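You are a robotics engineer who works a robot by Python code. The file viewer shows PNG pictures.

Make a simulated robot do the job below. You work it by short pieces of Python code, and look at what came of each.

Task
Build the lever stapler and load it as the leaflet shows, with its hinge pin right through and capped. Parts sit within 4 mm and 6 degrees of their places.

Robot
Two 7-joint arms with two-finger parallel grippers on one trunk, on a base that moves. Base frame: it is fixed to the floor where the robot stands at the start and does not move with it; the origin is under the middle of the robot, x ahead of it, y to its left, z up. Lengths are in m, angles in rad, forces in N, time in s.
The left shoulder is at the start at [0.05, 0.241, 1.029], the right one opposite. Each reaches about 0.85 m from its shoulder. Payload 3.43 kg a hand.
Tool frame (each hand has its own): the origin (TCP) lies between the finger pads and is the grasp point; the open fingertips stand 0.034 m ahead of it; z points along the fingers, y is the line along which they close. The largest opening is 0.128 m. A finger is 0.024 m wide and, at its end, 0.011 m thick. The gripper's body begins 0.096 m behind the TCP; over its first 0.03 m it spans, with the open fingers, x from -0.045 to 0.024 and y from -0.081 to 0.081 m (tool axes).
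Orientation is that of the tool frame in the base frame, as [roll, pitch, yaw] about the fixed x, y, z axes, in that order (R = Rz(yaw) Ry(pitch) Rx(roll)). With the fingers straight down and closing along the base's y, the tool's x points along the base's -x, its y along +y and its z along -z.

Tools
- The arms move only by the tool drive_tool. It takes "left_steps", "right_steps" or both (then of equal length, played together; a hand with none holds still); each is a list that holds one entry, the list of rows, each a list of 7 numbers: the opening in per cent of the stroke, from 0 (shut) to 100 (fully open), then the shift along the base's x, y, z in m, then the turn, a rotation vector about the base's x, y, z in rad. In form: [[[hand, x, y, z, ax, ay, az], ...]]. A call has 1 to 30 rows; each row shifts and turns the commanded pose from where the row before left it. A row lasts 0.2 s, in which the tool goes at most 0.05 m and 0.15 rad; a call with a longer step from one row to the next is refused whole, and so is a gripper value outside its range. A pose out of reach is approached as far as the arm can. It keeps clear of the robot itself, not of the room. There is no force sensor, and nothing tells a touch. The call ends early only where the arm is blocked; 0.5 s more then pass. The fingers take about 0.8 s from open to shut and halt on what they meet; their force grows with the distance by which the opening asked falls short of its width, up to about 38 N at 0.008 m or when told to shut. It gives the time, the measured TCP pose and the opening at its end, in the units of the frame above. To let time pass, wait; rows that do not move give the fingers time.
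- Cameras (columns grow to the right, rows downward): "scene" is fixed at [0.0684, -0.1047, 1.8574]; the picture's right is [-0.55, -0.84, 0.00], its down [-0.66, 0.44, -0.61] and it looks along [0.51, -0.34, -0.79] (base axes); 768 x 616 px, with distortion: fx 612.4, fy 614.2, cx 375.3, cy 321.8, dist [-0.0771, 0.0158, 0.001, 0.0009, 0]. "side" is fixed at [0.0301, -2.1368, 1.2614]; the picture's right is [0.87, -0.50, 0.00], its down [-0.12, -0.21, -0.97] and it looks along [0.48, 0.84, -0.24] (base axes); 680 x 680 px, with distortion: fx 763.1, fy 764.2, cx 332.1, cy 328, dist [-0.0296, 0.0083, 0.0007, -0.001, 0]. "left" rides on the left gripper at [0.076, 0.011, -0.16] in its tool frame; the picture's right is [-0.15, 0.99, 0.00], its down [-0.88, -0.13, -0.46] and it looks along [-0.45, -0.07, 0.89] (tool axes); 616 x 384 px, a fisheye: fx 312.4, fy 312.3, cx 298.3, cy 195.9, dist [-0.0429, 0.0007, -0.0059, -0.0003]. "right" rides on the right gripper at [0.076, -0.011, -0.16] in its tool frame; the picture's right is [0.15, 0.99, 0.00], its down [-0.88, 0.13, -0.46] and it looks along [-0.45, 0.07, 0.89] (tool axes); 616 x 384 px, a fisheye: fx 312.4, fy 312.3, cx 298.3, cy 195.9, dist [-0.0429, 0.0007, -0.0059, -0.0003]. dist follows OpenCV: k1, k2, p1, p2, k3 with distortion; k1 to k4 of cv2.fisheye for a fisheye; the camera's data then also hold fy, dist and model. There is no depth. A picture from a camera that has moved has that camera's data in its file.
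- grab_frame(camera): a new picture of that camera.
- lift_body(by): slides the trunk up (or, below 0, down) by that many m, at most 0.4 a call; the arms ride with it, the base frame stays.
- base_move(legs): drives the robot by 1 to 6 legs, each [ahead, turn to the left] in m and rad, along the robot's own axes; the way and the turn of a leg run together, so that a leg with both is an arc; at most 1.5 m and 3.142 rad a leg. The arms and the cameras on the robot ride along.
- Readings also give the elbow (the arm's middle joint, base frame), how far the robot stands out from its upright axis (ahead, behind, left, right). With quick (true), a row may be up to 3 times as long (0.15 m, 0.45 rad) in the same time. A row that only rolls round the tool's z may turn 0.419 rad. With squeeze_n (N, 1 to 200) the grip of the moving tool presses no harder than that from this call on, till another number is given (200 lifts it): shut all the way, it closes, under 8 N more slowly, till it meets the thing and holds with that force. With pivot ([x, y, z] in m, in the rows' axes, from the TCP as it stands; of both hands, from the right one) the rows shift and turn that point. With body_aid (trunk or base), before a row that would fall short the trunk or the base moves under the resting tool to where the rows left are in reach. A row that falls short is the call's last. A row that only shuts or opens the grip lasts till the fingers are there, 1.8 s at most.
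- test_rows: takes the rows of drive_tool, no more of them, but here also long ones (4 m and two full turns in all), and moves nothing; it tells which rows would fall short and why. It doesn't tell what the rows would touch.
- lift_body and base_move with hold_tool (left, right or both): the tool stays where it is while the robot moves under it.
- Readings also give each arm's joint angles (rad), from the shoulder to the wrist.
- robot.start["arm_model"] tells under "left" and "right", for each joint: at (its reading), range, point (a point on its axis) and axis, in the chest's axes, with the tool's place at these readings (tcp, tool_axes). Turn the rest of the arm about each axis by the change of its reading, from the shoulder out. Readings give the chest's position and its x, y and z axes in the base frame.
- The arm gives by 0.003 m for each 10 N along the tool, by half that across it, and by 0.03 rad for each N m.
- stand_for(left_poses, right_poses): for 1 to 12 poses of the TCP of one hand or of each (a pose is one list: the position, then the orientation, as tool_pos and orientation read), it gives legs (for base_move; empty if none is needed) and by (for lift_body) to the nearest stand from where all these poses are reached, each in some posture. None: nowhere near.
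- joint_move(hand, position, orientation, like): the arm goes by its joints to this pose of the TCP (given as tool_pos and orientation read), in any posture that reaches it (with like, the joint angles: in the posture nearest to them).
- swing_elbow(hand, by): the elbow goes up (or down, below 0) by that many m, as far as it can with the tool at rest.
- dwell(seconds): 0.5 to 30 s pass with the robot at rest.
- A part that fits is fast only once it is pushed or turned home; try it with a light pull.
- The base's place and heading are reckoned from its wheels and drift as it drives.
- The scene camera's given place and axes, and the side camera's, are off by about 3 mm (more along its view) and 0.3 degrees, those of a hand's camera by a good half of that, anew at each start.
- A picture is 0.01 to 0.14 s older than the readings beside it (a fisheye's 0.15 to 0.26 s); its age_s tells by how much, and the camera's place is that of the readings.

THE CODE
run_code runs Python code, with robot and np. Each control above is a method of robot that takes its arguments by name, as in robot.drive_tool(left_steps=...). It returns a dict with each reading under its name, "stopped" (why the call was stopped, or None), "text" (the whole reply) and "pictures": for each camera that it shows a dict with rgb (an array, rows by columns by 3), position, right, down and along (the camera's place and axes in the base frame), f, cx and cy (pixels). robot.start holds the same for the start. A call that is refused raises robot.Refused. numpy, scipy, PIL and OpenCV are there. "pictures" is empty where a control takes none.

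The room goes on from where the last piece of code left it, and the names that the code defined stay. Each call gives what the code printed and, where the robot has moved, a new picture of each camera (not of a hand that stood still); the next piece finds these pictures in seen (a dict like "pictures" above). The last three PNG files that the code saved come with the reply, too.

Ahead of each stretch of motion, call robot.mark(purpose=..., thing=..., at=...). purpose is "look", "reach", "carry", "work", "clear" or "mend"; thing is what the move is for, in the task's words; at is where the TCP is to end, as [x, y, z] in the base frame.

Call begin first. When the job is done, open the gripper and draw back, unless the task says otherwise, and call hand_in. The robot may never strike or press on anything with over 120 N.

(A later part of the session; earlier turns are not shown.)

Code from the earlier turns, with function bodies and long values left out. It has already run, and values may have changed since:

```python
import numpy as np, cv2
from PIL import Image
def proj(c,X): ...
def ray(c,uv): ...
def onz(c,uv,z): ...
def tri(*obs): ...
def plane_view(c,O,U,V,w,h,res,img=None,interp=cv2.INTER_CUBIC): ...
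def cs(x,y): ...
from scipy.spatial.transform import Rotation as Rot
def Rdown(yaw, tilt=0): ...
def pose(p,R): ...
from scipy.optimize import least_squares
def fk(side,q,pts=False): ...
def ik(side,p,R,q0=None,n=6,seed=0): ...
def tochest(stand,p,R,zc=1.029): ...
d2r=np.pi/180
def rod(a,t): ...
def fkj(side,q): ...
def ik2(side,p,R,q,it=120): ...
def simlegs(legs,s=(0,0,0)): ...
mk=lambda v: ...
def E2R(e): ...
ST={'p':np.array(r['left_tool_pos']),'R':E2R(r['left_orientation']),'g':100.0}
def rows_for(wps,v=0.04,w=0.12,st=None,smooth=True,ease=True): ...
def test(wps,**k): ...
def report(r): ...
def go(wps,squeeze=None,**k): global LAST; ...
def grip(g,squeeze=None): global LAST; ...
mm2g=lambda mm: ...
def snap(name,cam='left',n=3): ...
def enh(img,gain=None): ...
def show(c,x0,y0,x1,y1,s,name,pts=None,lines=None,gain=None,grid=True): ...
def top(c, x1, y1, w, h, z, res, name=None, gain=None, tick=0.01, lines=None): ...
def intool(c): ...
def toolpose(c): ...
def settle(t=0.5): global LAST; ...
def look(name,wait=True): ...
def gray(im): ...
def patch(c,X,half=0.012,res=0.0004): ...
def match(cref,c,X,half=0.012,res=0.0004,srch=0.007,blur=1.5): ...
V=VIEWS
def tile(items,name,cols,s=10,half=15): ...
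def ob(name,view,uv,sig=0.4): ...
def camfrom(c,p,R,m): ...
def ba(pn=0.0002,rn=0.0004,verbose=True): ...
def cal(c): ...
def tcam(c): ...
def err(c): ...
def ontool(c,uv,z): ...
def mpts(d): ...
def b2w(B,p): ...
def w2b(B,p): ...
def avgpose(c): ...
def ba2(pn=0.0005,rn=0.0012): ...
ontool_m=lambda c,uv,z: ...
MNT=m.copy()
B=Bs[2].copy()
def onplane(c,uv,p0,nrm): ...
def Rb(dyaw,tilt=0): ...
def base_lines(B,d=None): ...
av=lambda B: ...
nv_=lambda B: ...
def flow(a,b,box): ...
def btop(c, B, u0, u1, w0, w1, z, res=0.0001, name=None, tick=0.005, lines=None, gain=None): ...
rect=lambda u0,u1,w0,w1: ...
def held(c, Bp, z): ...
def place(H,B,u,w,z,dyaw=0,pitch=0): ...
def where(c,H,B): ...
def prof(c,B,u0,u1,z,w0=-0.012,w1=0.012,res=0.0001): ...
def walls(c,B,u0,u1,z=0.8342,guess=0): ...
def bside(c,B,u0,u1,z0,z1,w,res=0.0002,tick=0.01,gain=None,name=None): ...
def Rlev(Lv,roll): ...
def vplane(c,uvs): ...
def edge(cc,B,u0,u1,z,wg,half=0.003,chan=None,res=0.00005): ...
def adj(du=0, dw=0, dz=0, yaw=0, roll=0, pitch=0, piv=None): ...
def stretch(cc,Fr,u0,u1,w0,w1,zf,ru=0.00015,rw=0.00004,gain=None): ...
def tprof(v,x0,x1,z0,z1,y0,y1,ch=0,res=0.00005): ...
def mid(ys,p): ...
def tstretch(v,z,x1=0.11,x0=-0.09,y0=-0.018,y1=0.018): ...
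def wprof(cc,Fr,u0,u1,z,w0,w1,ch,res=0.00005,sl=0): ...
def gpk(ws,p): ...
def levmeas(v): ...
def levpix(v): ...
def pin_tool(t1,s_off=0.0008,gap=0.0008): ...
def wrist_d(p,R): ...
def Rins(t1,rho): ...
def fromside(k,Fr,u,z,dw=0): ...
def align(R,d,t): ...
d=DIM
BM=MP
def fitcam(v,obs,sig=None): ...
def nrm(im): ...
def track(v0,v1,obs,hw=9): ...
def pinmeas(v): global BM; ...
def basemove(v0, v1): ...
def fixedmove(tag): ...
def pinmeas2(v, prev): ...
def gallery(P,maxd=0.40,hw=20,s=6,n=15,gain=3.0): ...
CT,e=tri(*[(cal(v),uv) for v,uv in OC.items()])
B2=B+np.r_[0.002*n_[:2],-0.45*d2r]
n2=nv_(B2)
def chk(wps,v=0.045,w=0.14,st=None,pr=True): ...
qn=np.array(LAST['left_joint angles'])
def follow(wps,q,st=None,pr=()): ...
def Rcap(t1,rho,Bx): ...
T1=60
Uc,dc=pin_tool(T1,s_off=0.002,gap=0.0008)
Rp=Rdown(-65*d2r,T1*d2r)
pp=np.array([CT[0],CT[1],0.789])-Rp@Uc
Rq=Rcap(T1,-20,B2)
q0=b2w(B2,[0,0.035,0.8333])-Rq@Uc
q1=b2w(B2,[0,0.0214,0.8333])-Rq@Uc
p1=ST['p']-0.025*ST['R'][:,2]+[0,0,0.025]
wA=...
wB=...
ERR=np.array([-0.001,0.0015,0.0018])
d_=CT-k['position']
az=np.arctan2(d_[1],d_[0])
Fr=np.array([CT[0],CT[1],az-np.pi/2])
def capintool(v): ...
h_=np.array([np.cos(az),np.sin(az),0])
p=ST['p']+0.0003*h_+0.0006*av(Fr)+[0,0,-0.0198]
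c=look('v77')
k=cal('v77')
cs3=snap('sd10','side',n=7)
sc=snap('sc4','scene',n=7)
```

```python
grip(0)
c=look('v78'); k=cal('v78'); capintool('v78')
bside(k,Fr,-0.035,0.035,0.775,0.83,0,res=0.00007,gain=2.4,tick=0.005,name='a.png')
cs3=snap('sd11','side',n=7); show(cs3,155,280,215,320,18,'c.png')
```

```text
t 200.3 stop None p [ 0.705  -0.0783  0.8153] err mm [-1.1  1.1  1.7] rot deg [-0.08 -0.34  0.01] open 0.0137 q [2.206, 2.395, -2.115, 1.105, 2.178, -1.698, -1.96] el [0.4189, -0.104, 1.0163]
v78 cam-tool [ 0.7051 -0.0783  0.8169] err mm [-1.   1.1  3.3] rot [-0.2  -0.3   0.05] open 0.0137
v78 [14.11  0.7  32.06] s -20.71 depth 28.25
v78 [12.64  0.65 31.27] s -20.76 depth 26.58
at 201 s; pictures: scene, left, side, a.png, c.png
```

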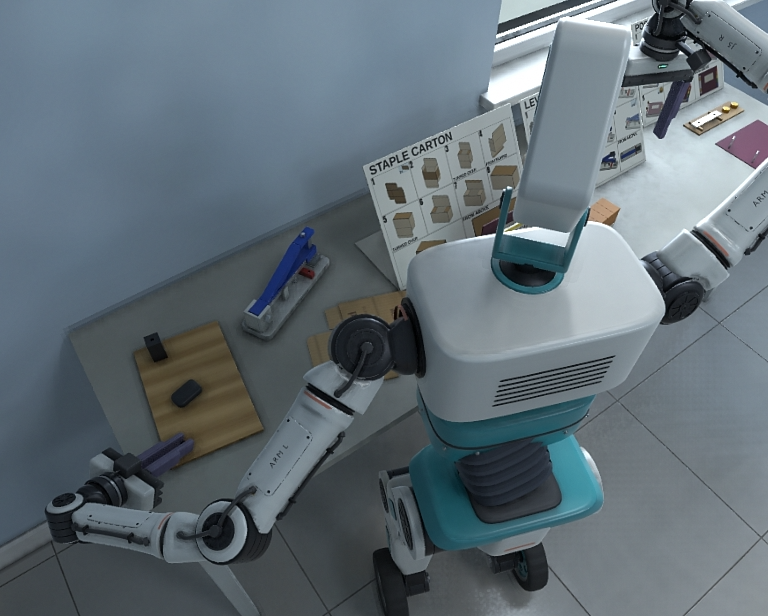

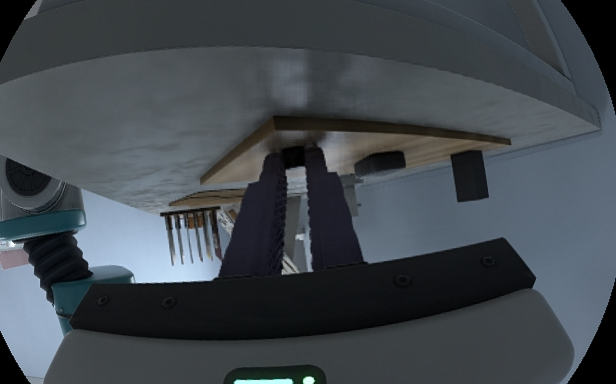

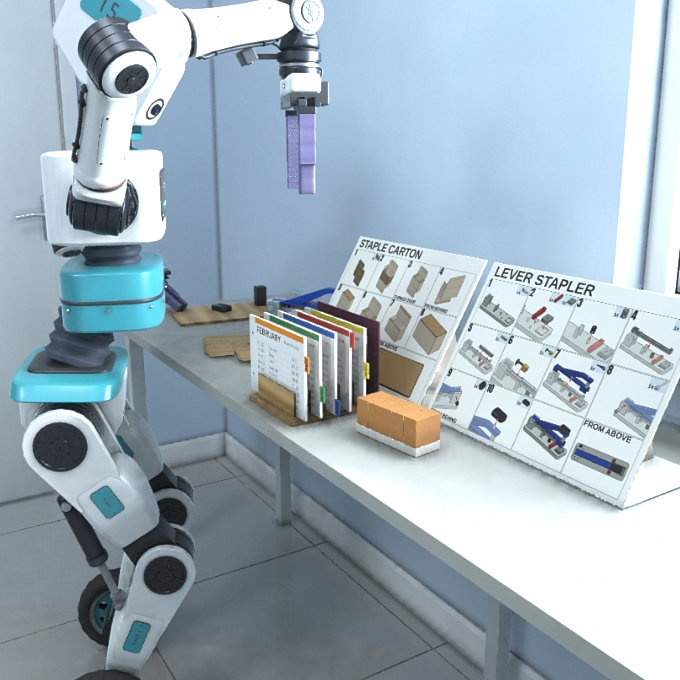

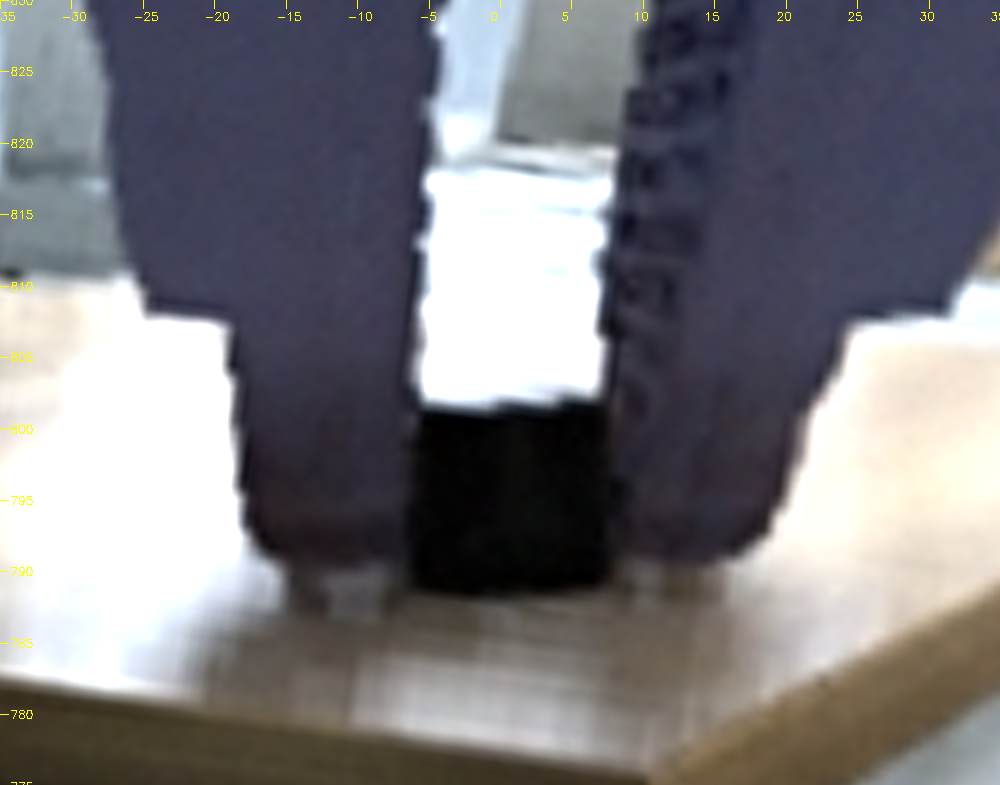

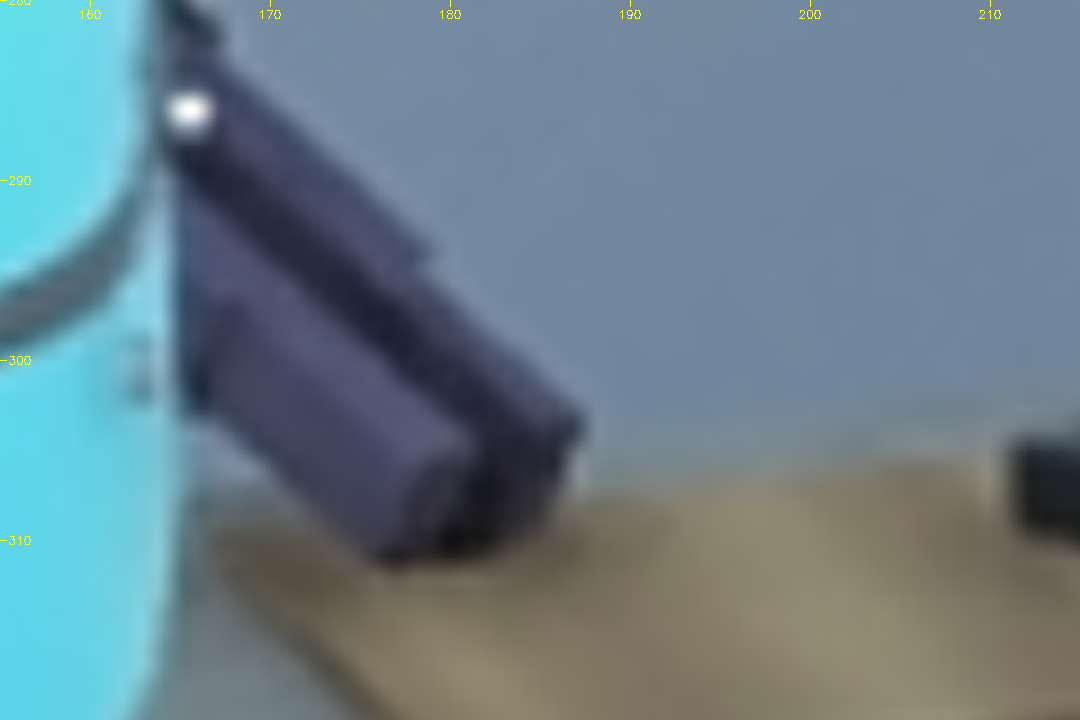

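```python
c=V['v78']; dC=c['cR'].T@np.array([0,0,-1.]); MOUTH=np.array([0.0136,0.0,0.03175]); print(dC)
k75=cal('v75')
cn=onz(k75,[(271.5,144.8),(321.3,132.3),(314.8,83.7),(267.7,97)],0.849); print('cheek corners in B',np.round(w2b(B,cn)*1e3,1), np.round(w2b(B,cn).mean(0)*1e3,1))
Rq=align(Rcap(T1,-20,B2),dC,-n2)
ERR=np.array([-0.001,0.0015,0.0015])
q0=b2w(B2,[0,0.0365,0.8333])-Rq@MOUTH-ERR; q1=b2w(B2,[0,0.0214,0.8333])-Rq@MOUTH
robot.mark(purpose='carry',thing='cap',at=list(map(float,q1)))
wB=[(ST['p']+[0,0,0.03],None,None),([0.83,-0.19,0.90],Rdown(-30*d2r,20*d2r),None),(q0+[0,0,0.035]+0.014*n2,Rq,None),(q0+[0,0,0.003]+0.012*n2,Rq,None),(q0,Rq,None)]
chk(wB+[(q1,Rq,None)],v=0.02,w=0.13)
```

```text
[ 0.8687 -0.0033  0.4953]
cheek corners in B [[-19.9 -17.8 849. ]
 [ 20.4 -17.8 849. ]
 [ 21.5  25.2 849. ]
 [-19.5  25.7 849. ]] [  0.6   3.8 849. ]
24 rows; wrist 0.345 0.56 | every row is in reach
at 201 s; pictures: scene, side
```

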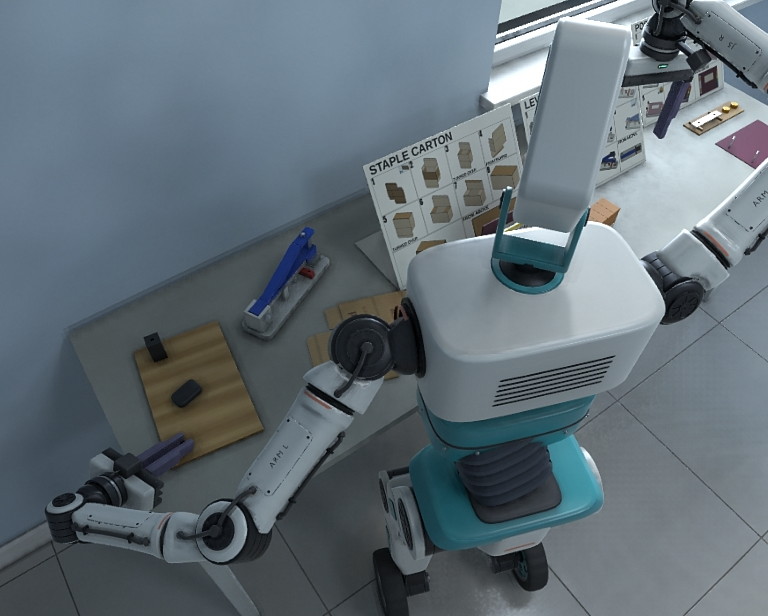

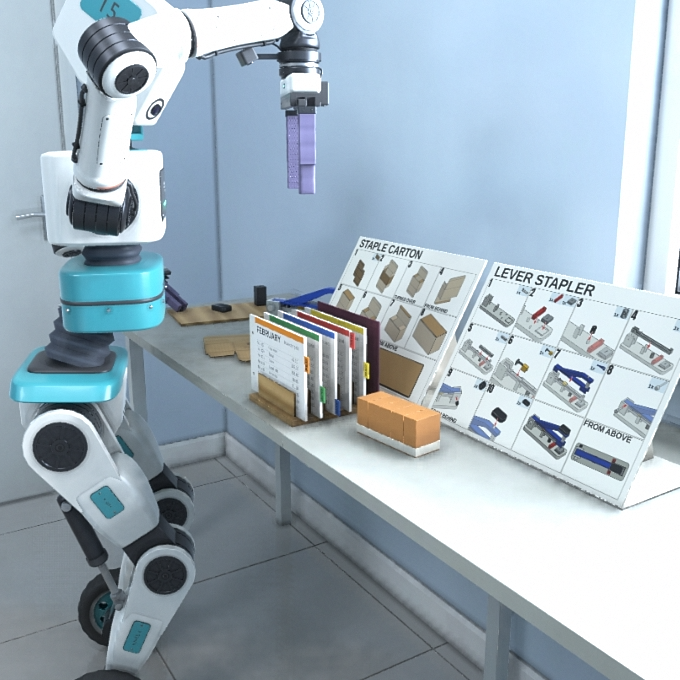

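```python
q0=b2w(B2,[0,0.0375,0.8333])-Rq@MOUTH-ERR
wB=[(ST['p']+[0,0,0.03],None,None),([0.83,-0.19,0.90],Rdown(-30*d2r,20*d2r),None),(q0+[0,0,0.035]+0.014*n2,Rq,None),(q0+[0,0,0.003]+0.012*n2,Rq,None),(q0,Rq,None)]
go(wB,v=0.018,w=0.13)
c=look('v79'); k=cal('v79')
show(c,0,0,616,384,2,'a.png'); show(c,240,70,360,190,9,'b.png')
print('mouth',np.round(w2b(B2,c['cp']+c['cR']@MOUTH)*1e3,1),np.round(w2b(B2,c['tp']+c['tR']@MOUTH)*1e3,1),'dir',w2b([0,0,B2[2]],c['cR']@dC))
sc=snap('sc5','scene',n=7); show(sc,215,285,290,350,14,'c.png')
```

```text
t 206.4 stop None p [ 0.9428 -0.3218  0.8548] err mm [-1.6  0.6  3.4] rot deg [-0.   -0.18 -0.1 ] open 0.0137 q [1.415, 1.145, -1.74, 1.004, 2.26, -1.515, 0.489] el [0.7287, -0.1657, 1.1314]
v79 cam-tool [ 0.9434 -0.3205  0.8547] err mm [-1.   1.9  3.3] rot [ 0.04 -0.04 -0.01] open 0.0137
mouth [ -0.4  37.7 835. ] [  0.5  36.5 835.2] dir [-0.0002 -1.     -0.0009]
at 207 s; pictures: scene, left, side, a.png, b.png, c.png
```

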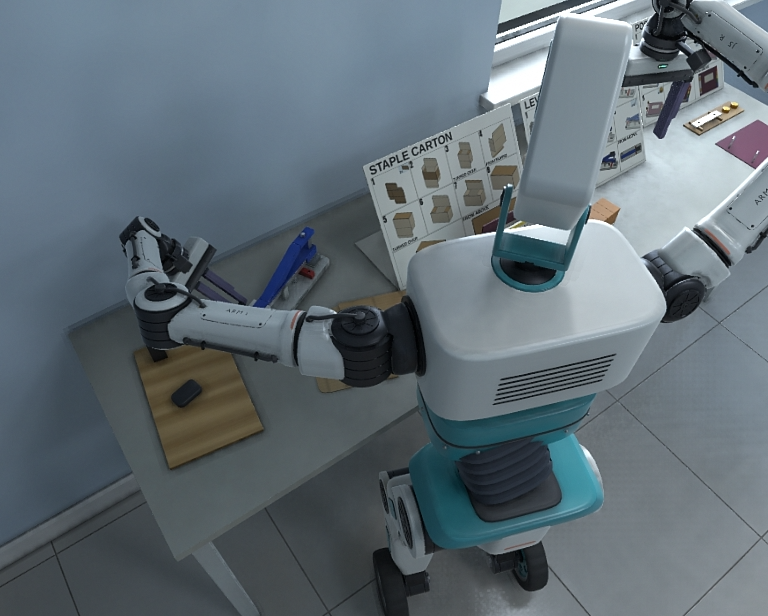

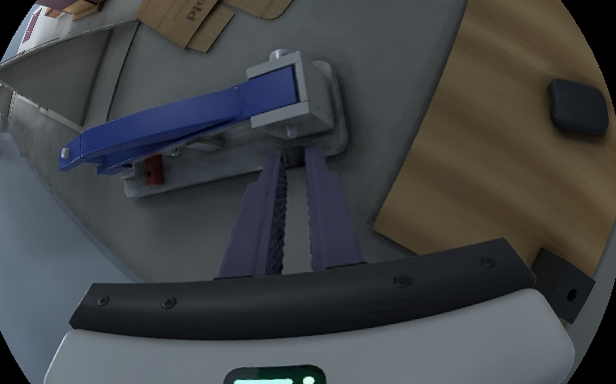

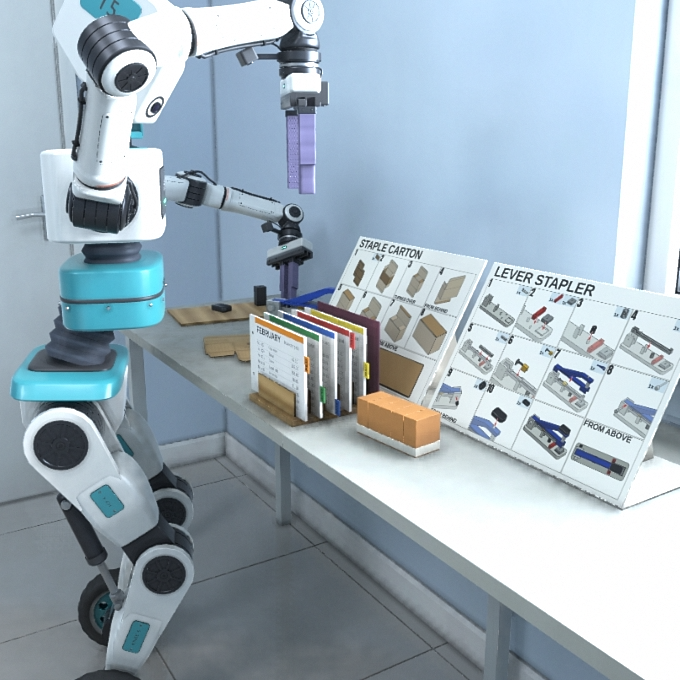

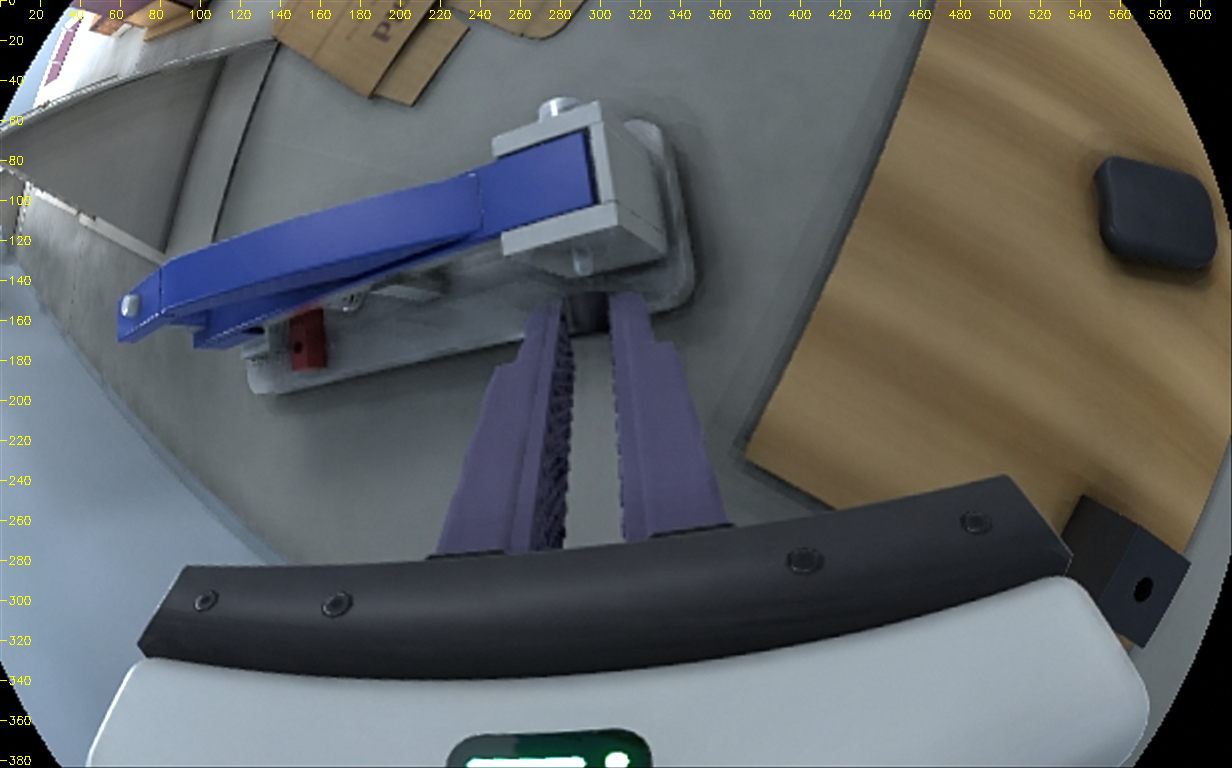

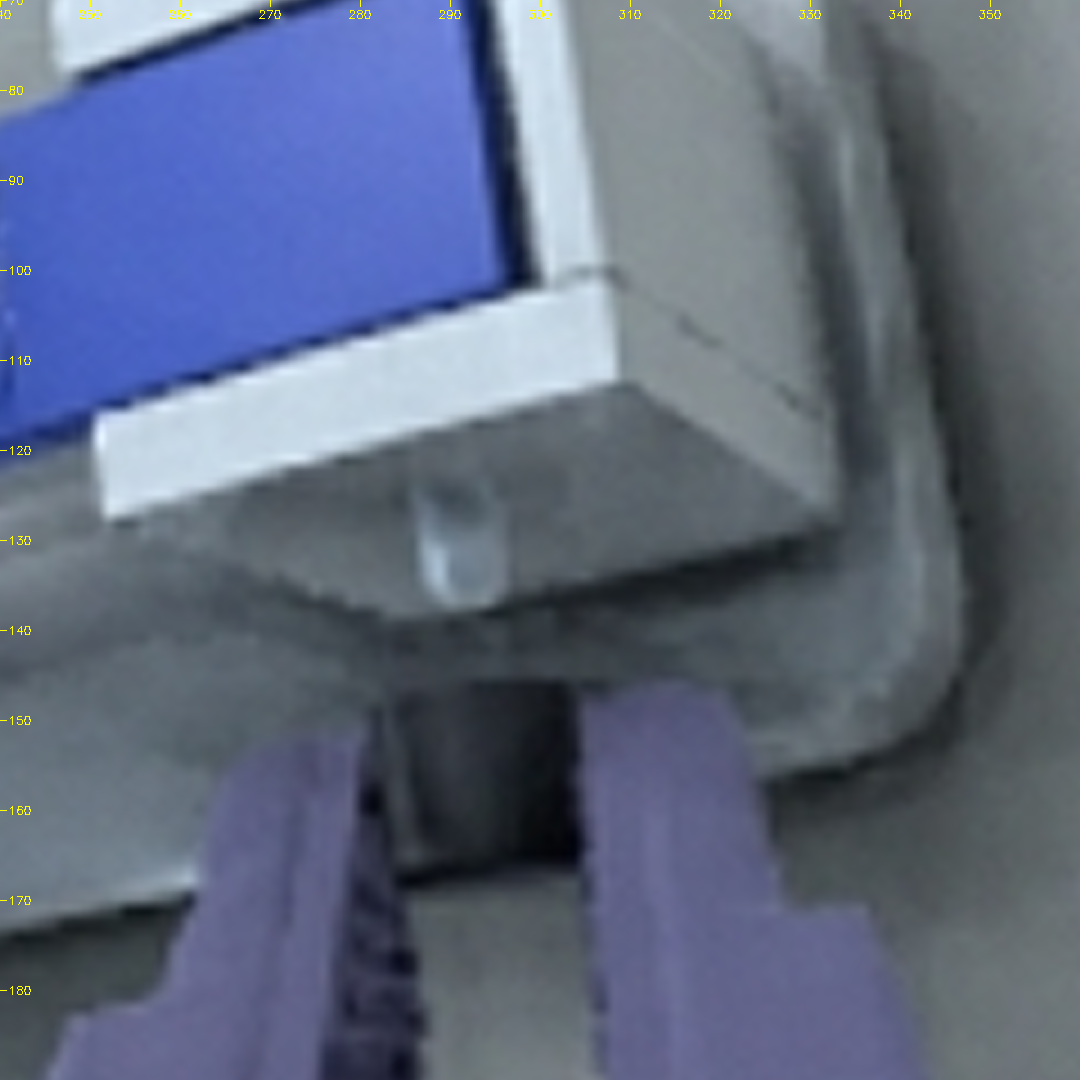

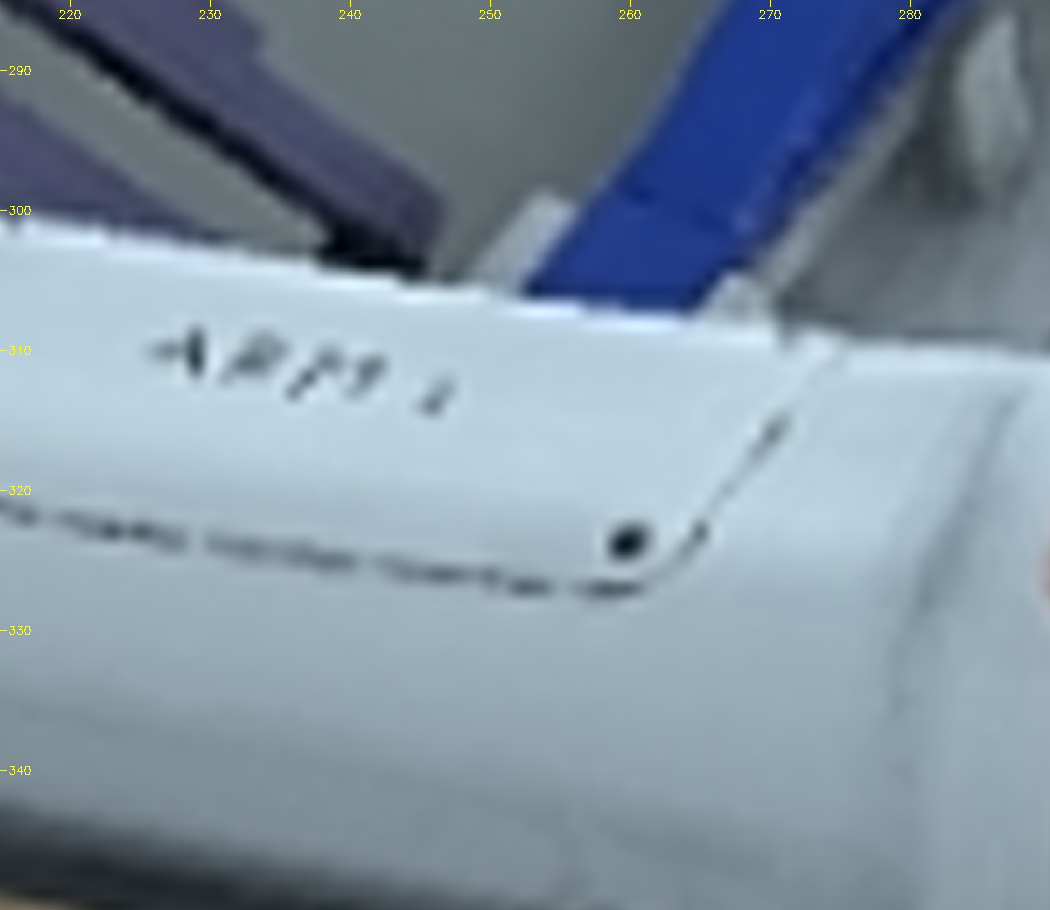

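```python
def capview(v,name,gain=None):
    tc=tcam(v); O=MOUTH+0.03*dC+np.array([0,-0.02,0])
    im=enh(plane_view(tc,O,[0,1,0],-dC,0.04,0.05,0.00005,V[v]['f32']),gain).copy()
    for k_ in range(-18,19,2):
        x=int((0.02+k_*0.001)/0.00005); cv2.line(im,(x,0),(x,8),(255,255,0),1); cv2.putText(im,str(k_),(x-8,20),0,0.38,(255,255,0),1)
    for k_ in range(-18,29,2):
        y=int((0.03-k_*0.001)/0.00005); cv2.line(im,(0,y),(8,y),(255,255,0),1); cv2.putText(im,str(k_),(10,y+4),0,0.38,(255,255,0),1)
        for xx in (-0.003,0,0.003): cv2.circle(im,(int((0.02+xx)/0.00005),y),1,(0,255,0),-1)
    if name: Image.fromarray(im).save(name)
    return im
capview('v79','a.png',2.2); capview('v78','c.png',3.0)
show(V['v79'],235,40,345,150,9,'b.png')
O79={'fFt':(251.6,127.8),'fRt':(309,112.3),'fFi':(250.4,116),'nFt':(245.6,68.2),'nRt':(299.5,50.3),'fRb':(333,128.3)}
BM['fFi']=(d['uF'],d['wi'],d['zc']); BM['fRb']=(d['uR'],d['wo'],d['zt'])
k=cal('v79')
for n,uv in O79.items(): print(n,np.round(proj(k,b2w(B2,BM[n]))[0]-uv,2),np.round(w2b(B2,onz(k,uv,BM[n][2]))*1e3,1))
```

```text
fFt [-0.51 -0.54] [ 19.5  21.8 848.9]
fRt [-0.42 -0.73] [-20.1  21.9 848.9]
fFi [-0.49 -0.09] [ 19.5  13.8 848.9]
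nFt [-0.13  0.53] [ 19.7 -21.7 848.9]
nRt [-0.69 -0.39] [-20.3 -20.9 848.9]
fRb [ 1.57 -0.11] [-18.7  21.2 797.6]
at 207 s; pictures: a.png, c.png, b.png
```

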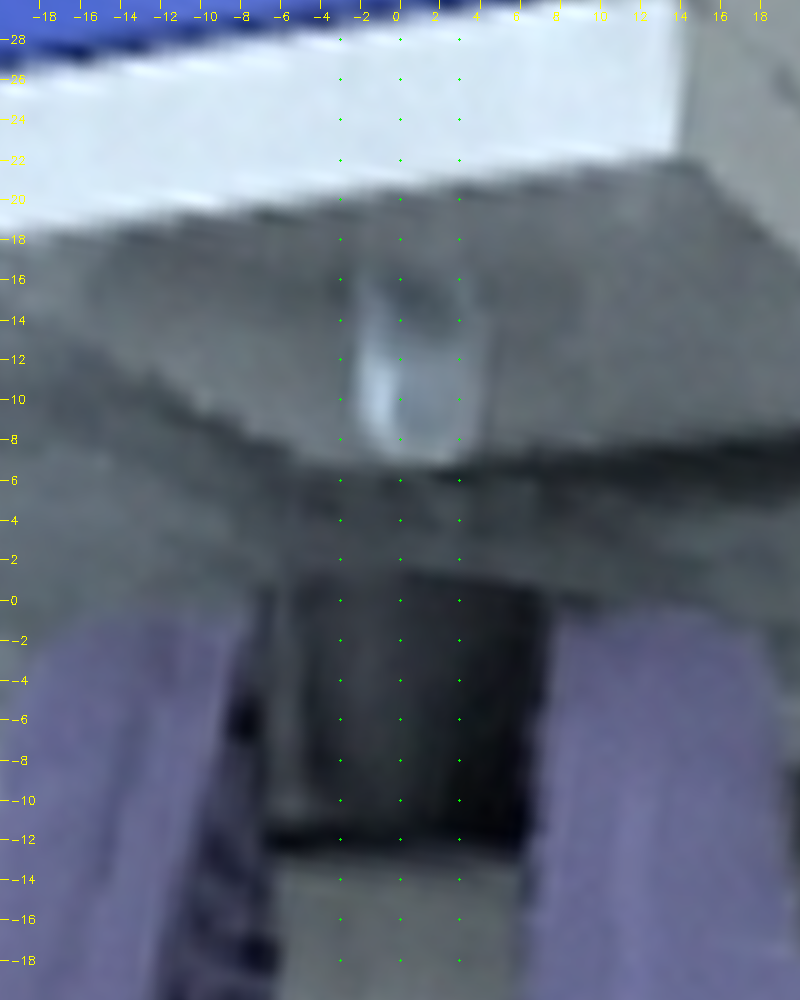

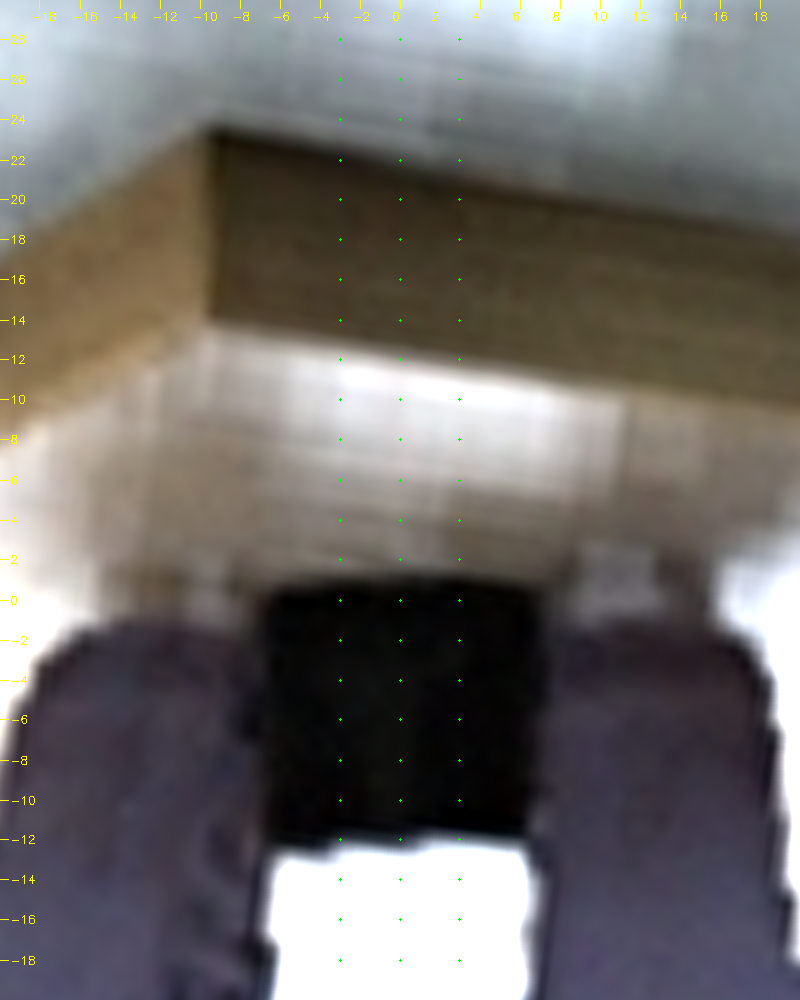

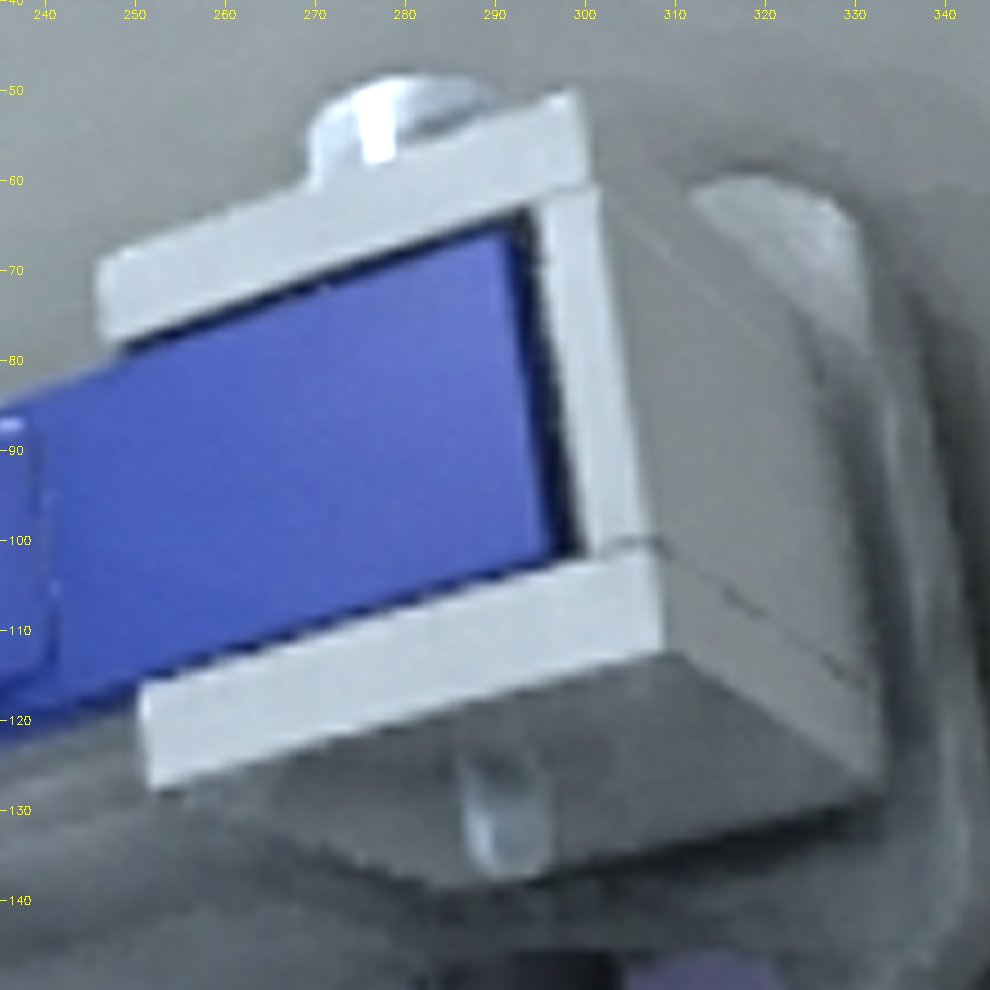

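```python
k=cal('v79'); c=V['v79']
uvp=proj(tcam('v79'),MOUTH+0.0095*dC+[0,0.0011,0]); print('pin axis seen in B2 at z=833.3',np.round(w2b(B2,onz(k,uvp,0.8333))*1e3,2))
def adj2(du=0,dw=0,dz=0): return ST['p']+(av(B2)*du+nv_(B2)*dw+np.array([0,0,dz]))*1e-3
go([(adj2(-0.2,-2.5,-1.8),None,None),(adj2(-0.2,-5.3,-1.8),None,None)],v=0.0012,smooth=False)
def capmeas(v):
    c=V[v]; print(v,'mouth',np.round(w2b(B2,c['cp']+c['cR']@MOUTH)*1e3,1),np.round(w2b(B2,c['tp']+c['tR']@MOUTH)*1e3,1),'dir',np.round(w2b([0,0,B2[2]],c['cR']@dC),3))
    # camera motion against v79 from features on the stapler and round about
    A=gray(V['v79']['f32']); Bb=gray(c['f32']); k0=cal('v79'); k1=cal(v); P=[];UV=[]
    for uv,z in FE:
        X=onz(k0,uv,z); g=proj(k1,X)[0]; hw=7
        T=cv2.getRectSubPix(A,(2*hw+1,2*hw+1),tuple(map(float,uv))); S=cv2.getRectSubPix(Bb,(2*hw+13,2*hw+13),tuple(map(float,g)))
        T=cv2.resize(T,None,fx=10,fy=10,interpolation=cv2.INTER_CUBIC); S=cv2.resize(S,None,fx=10,fy=10,interpolation=cv2.INTER_CUBIC)
        _,mx,_,loc=cv2.minMaxLoc(cv2.matchTemplate(S,T,cv2.TM_CCOEFF_NORMED))
        if mx>0.85: P.append(X); UV.append(g+np.array(loc)/10-6)
        else: P.append(None); UV.append(None)
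    res={}
    for nm,idx in [('room',range(0,6)),('stapler',range(6,len(FE)))]:
        idx=[i for i in idx if P[i] is not None]
        def f(x):
            kk=camfrom(c,c['cp']+x[:3],Rot.from_rotvec(x[3:]).as_matrix()@c['cR'],MNT)
            return np.r_[((proj(kk,np.array([P[i] for i in idx]))-np.array([UV[i] for i in idx]))/0.15).ravel(),x[:3]/0.003,x[3:]/0.004]
        s=least_squares(f,np.zeros(6),x_scale=0.001,loss='soft_l1'); p=c['cp']+s.x[:3]; R=Rot.from_rotvec(s.x[3:]).as_matrix()@c['cR']
        print('  ',nm,len(idx),'mouth (v79 camera frame)',np.round(w2b(B2,p+R@MOUTH)*1e3,2),'rms',round(np.sqrt(np.mean(s.fun[:-6]**2))*0.15,2))
FE=[((207,52),0.783),((186,48),0.783),((234,14),0.783),((373,229),0.7885),((552,80),0.80),((541,248),0.7885),
    ((251.6,127.8),0.849),((309,112.3),0.849),((245.6,68.2),0.849),((299.5,50.3),0.849),((64,152),0.90),((148,174),0.81),((127,194),0.798),((98,172),0.828),((318,61),0.798)]
c=look('v80'); capmeas('v80'); capview('v80','a.png',2.2)
```

```text
pin axis seen in B2 at z=833.3 [ -0.83  27.84 833.3 ]
t 208.5 stop None p [ 0.9388 -0.323   0.849 ] err mm [-0.8  1.7 -0.6] rot deg [-0.   -0.18 -0.16] open 0.0137 q [1.407, 1.159, -1.738, 1.035, 2.258, -1.497, 0.497] el [0.7243, -0.1607, 1.13]
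v80 cam-tool [ 0.9381 -0.323   0.8501] err mm [-1.5  1.7  0.5] rot [-0.06 -0.08 -0.09] open 0.0137
v80 mouth [ -0.6  31.8 830.5] [ -0.2  32.6 829.6] dir [-0.002 -1.    -0.001]
   room 6 mouth (v79 camera frame) [ -0.72  32.86 831.77] rms 0.07
   stapler 9 mouth (v79 camera frame) [ -0.58  32.83 831.93] rms 0.17
at 209 s; pictures: scene, left, side, a.png
```

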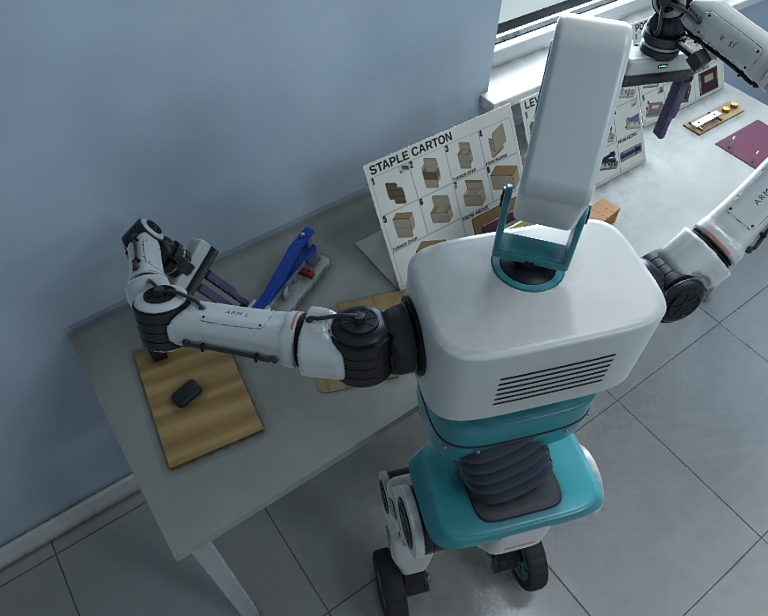

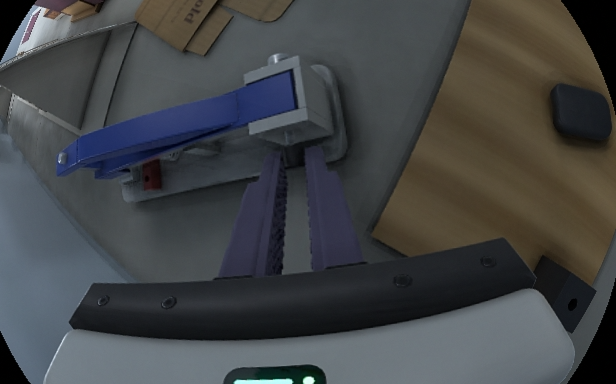

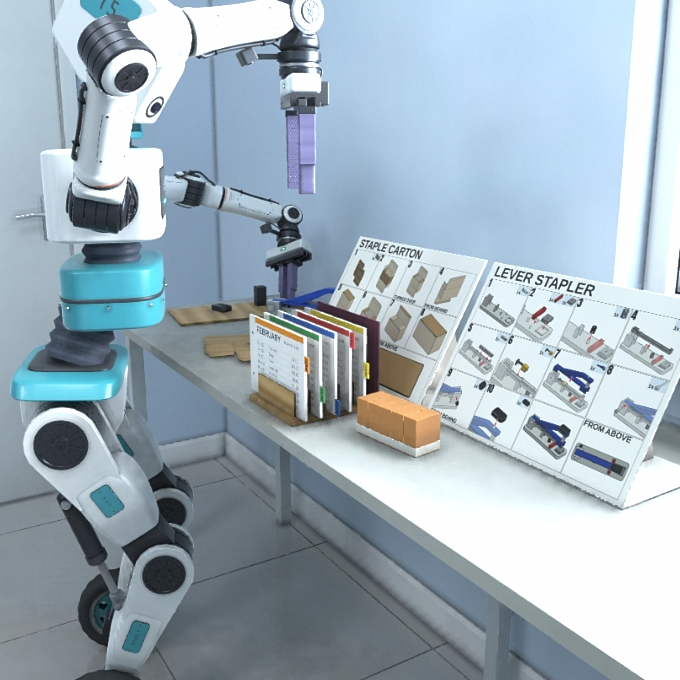

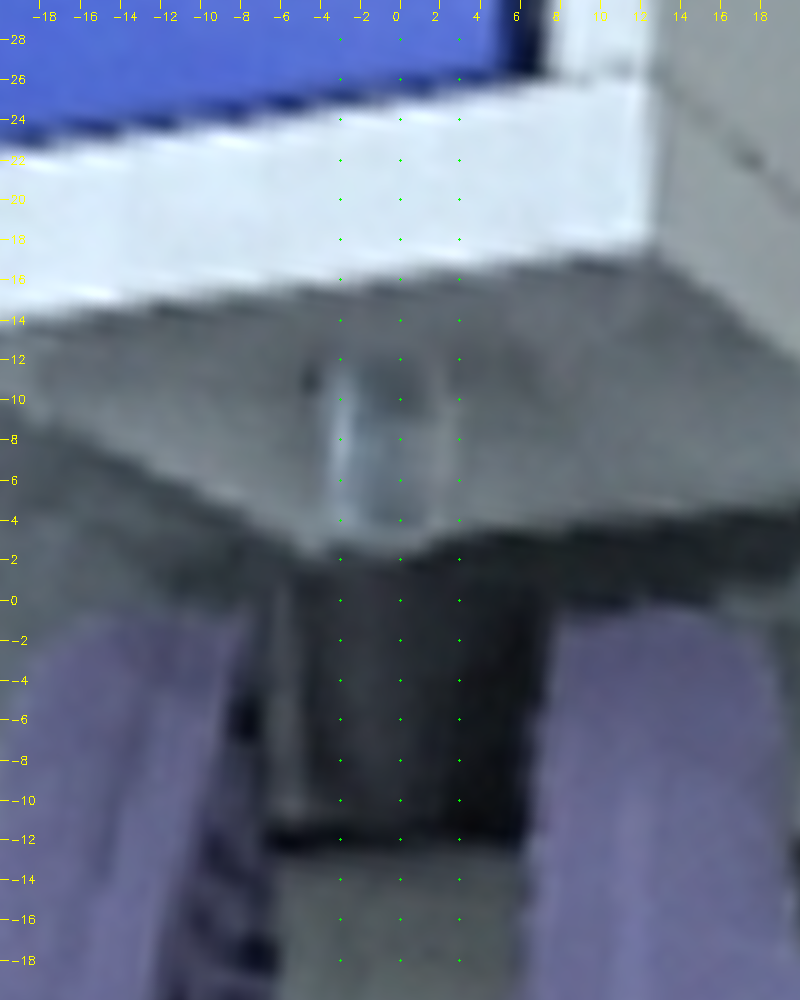

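```python
go([(adj2(0,-0.8,1.7),None,None)],v=0.001,smooth=False)
c=look('v81'); capmeas('v81'); capview('v81','a.png',2.2)
```

```text
t 209.7 stop None p [ 0.9374 -0.3222  0.852 ] err mm [-1.5  2.9  0.7] rot deg [-0.   -0.18 -0.16] open 0.0137 q [1.412, 1.166, -1.737, 1.049, 2.255, -1.497, 0.506] el [0.7233, -0.1588, 1.13]
v81 cam-tool [ 0.9373 -0.3236  0.8522] err mm [-1.7  1.5  0.9] rot [-0.07 -0.08  0.01] open 0.0137
v81 mouth [ -0.5  30.8 832.6] [ -1.7  31.7 832.2] dir [ 0.    -1.    -0.001]
   room 6 mouth (v79 camera frame) [ -0.86  31.56 834.09] rms 0.1
   stapler 9 mouth (v79 camera frame) [ -0.85  31.54 834.05] rms 0.2
at 210 s; pictures: scene, side, a.png
```

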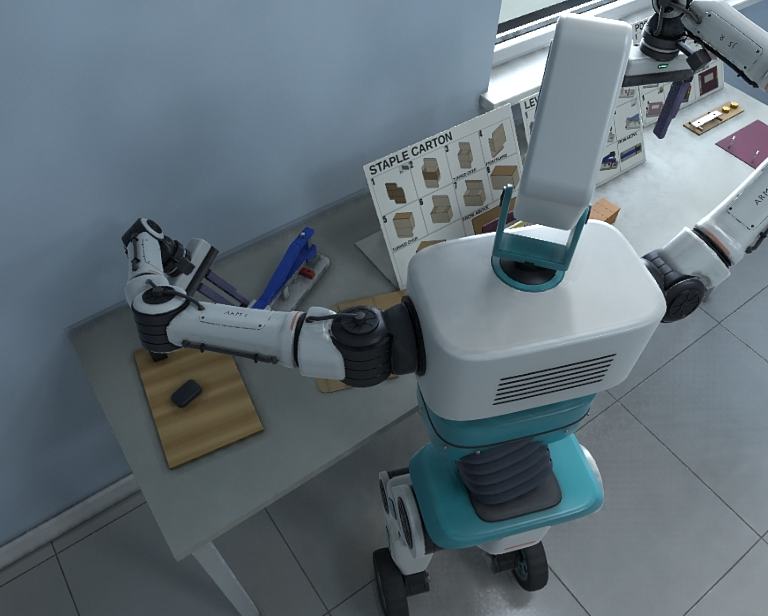

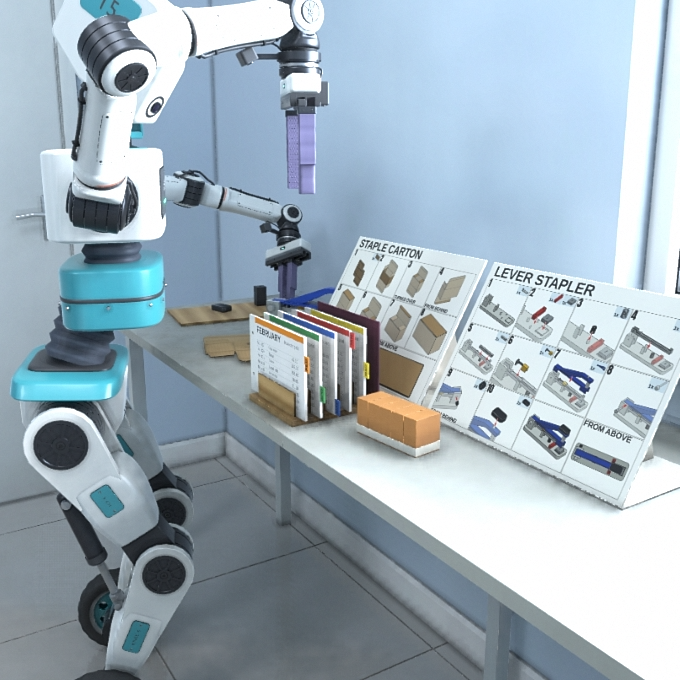

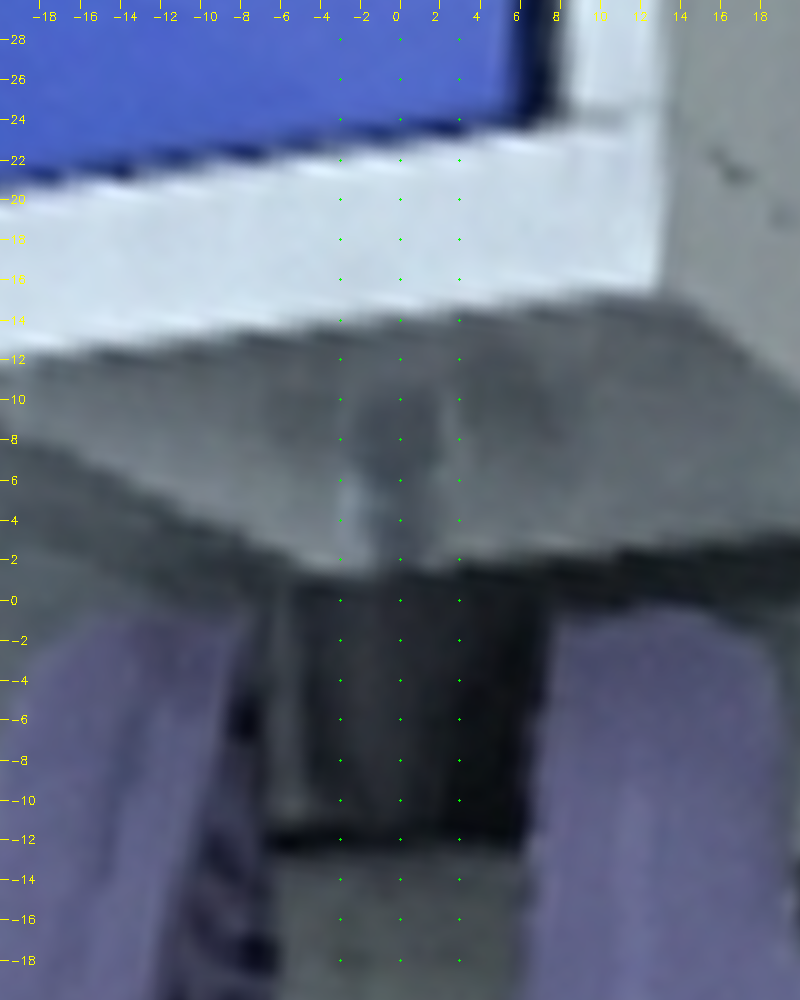

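```python
go([(adj2(0.0,-3.5,0.3),None,None)],v=0.0008,smooth=False)
c=look('v82'); capmeas('v82'); capview('v82','a.png',2.2)
```

```text
t 211.7 stop None p [ 0.9326 -0.3254  0.8531] err mm [-3.2  1.3  1.5] rot deg [-0.01 -0.18 -0.27] open 0.0137 q [1.414, 1.18, -1.735, 1.08, 2.251, -1.489, 0.522] el [0.7234, -0.1574, 1.1326]
v82 cam-tool [ 0.9343 -0.3249  0.853 ] err mm [-1.5  1.8  1.4] rot [ 0.01 -0.19 -0.15] open 0.0137
v82 mouth [ -0.7  27.6 833.3] [ -1.2  26.  833.5] dir [-0.003 -1.    -0.003]
   room 6 mouth (v79 camera frame) [ -0.55  27.16 835.28] rms 0.13
   stapler 9 mouth (v79 camera frame) [ -0.45  27.2  835.07] rms 0.19
at 212 s; pictures: scene, left, side, a.png
```

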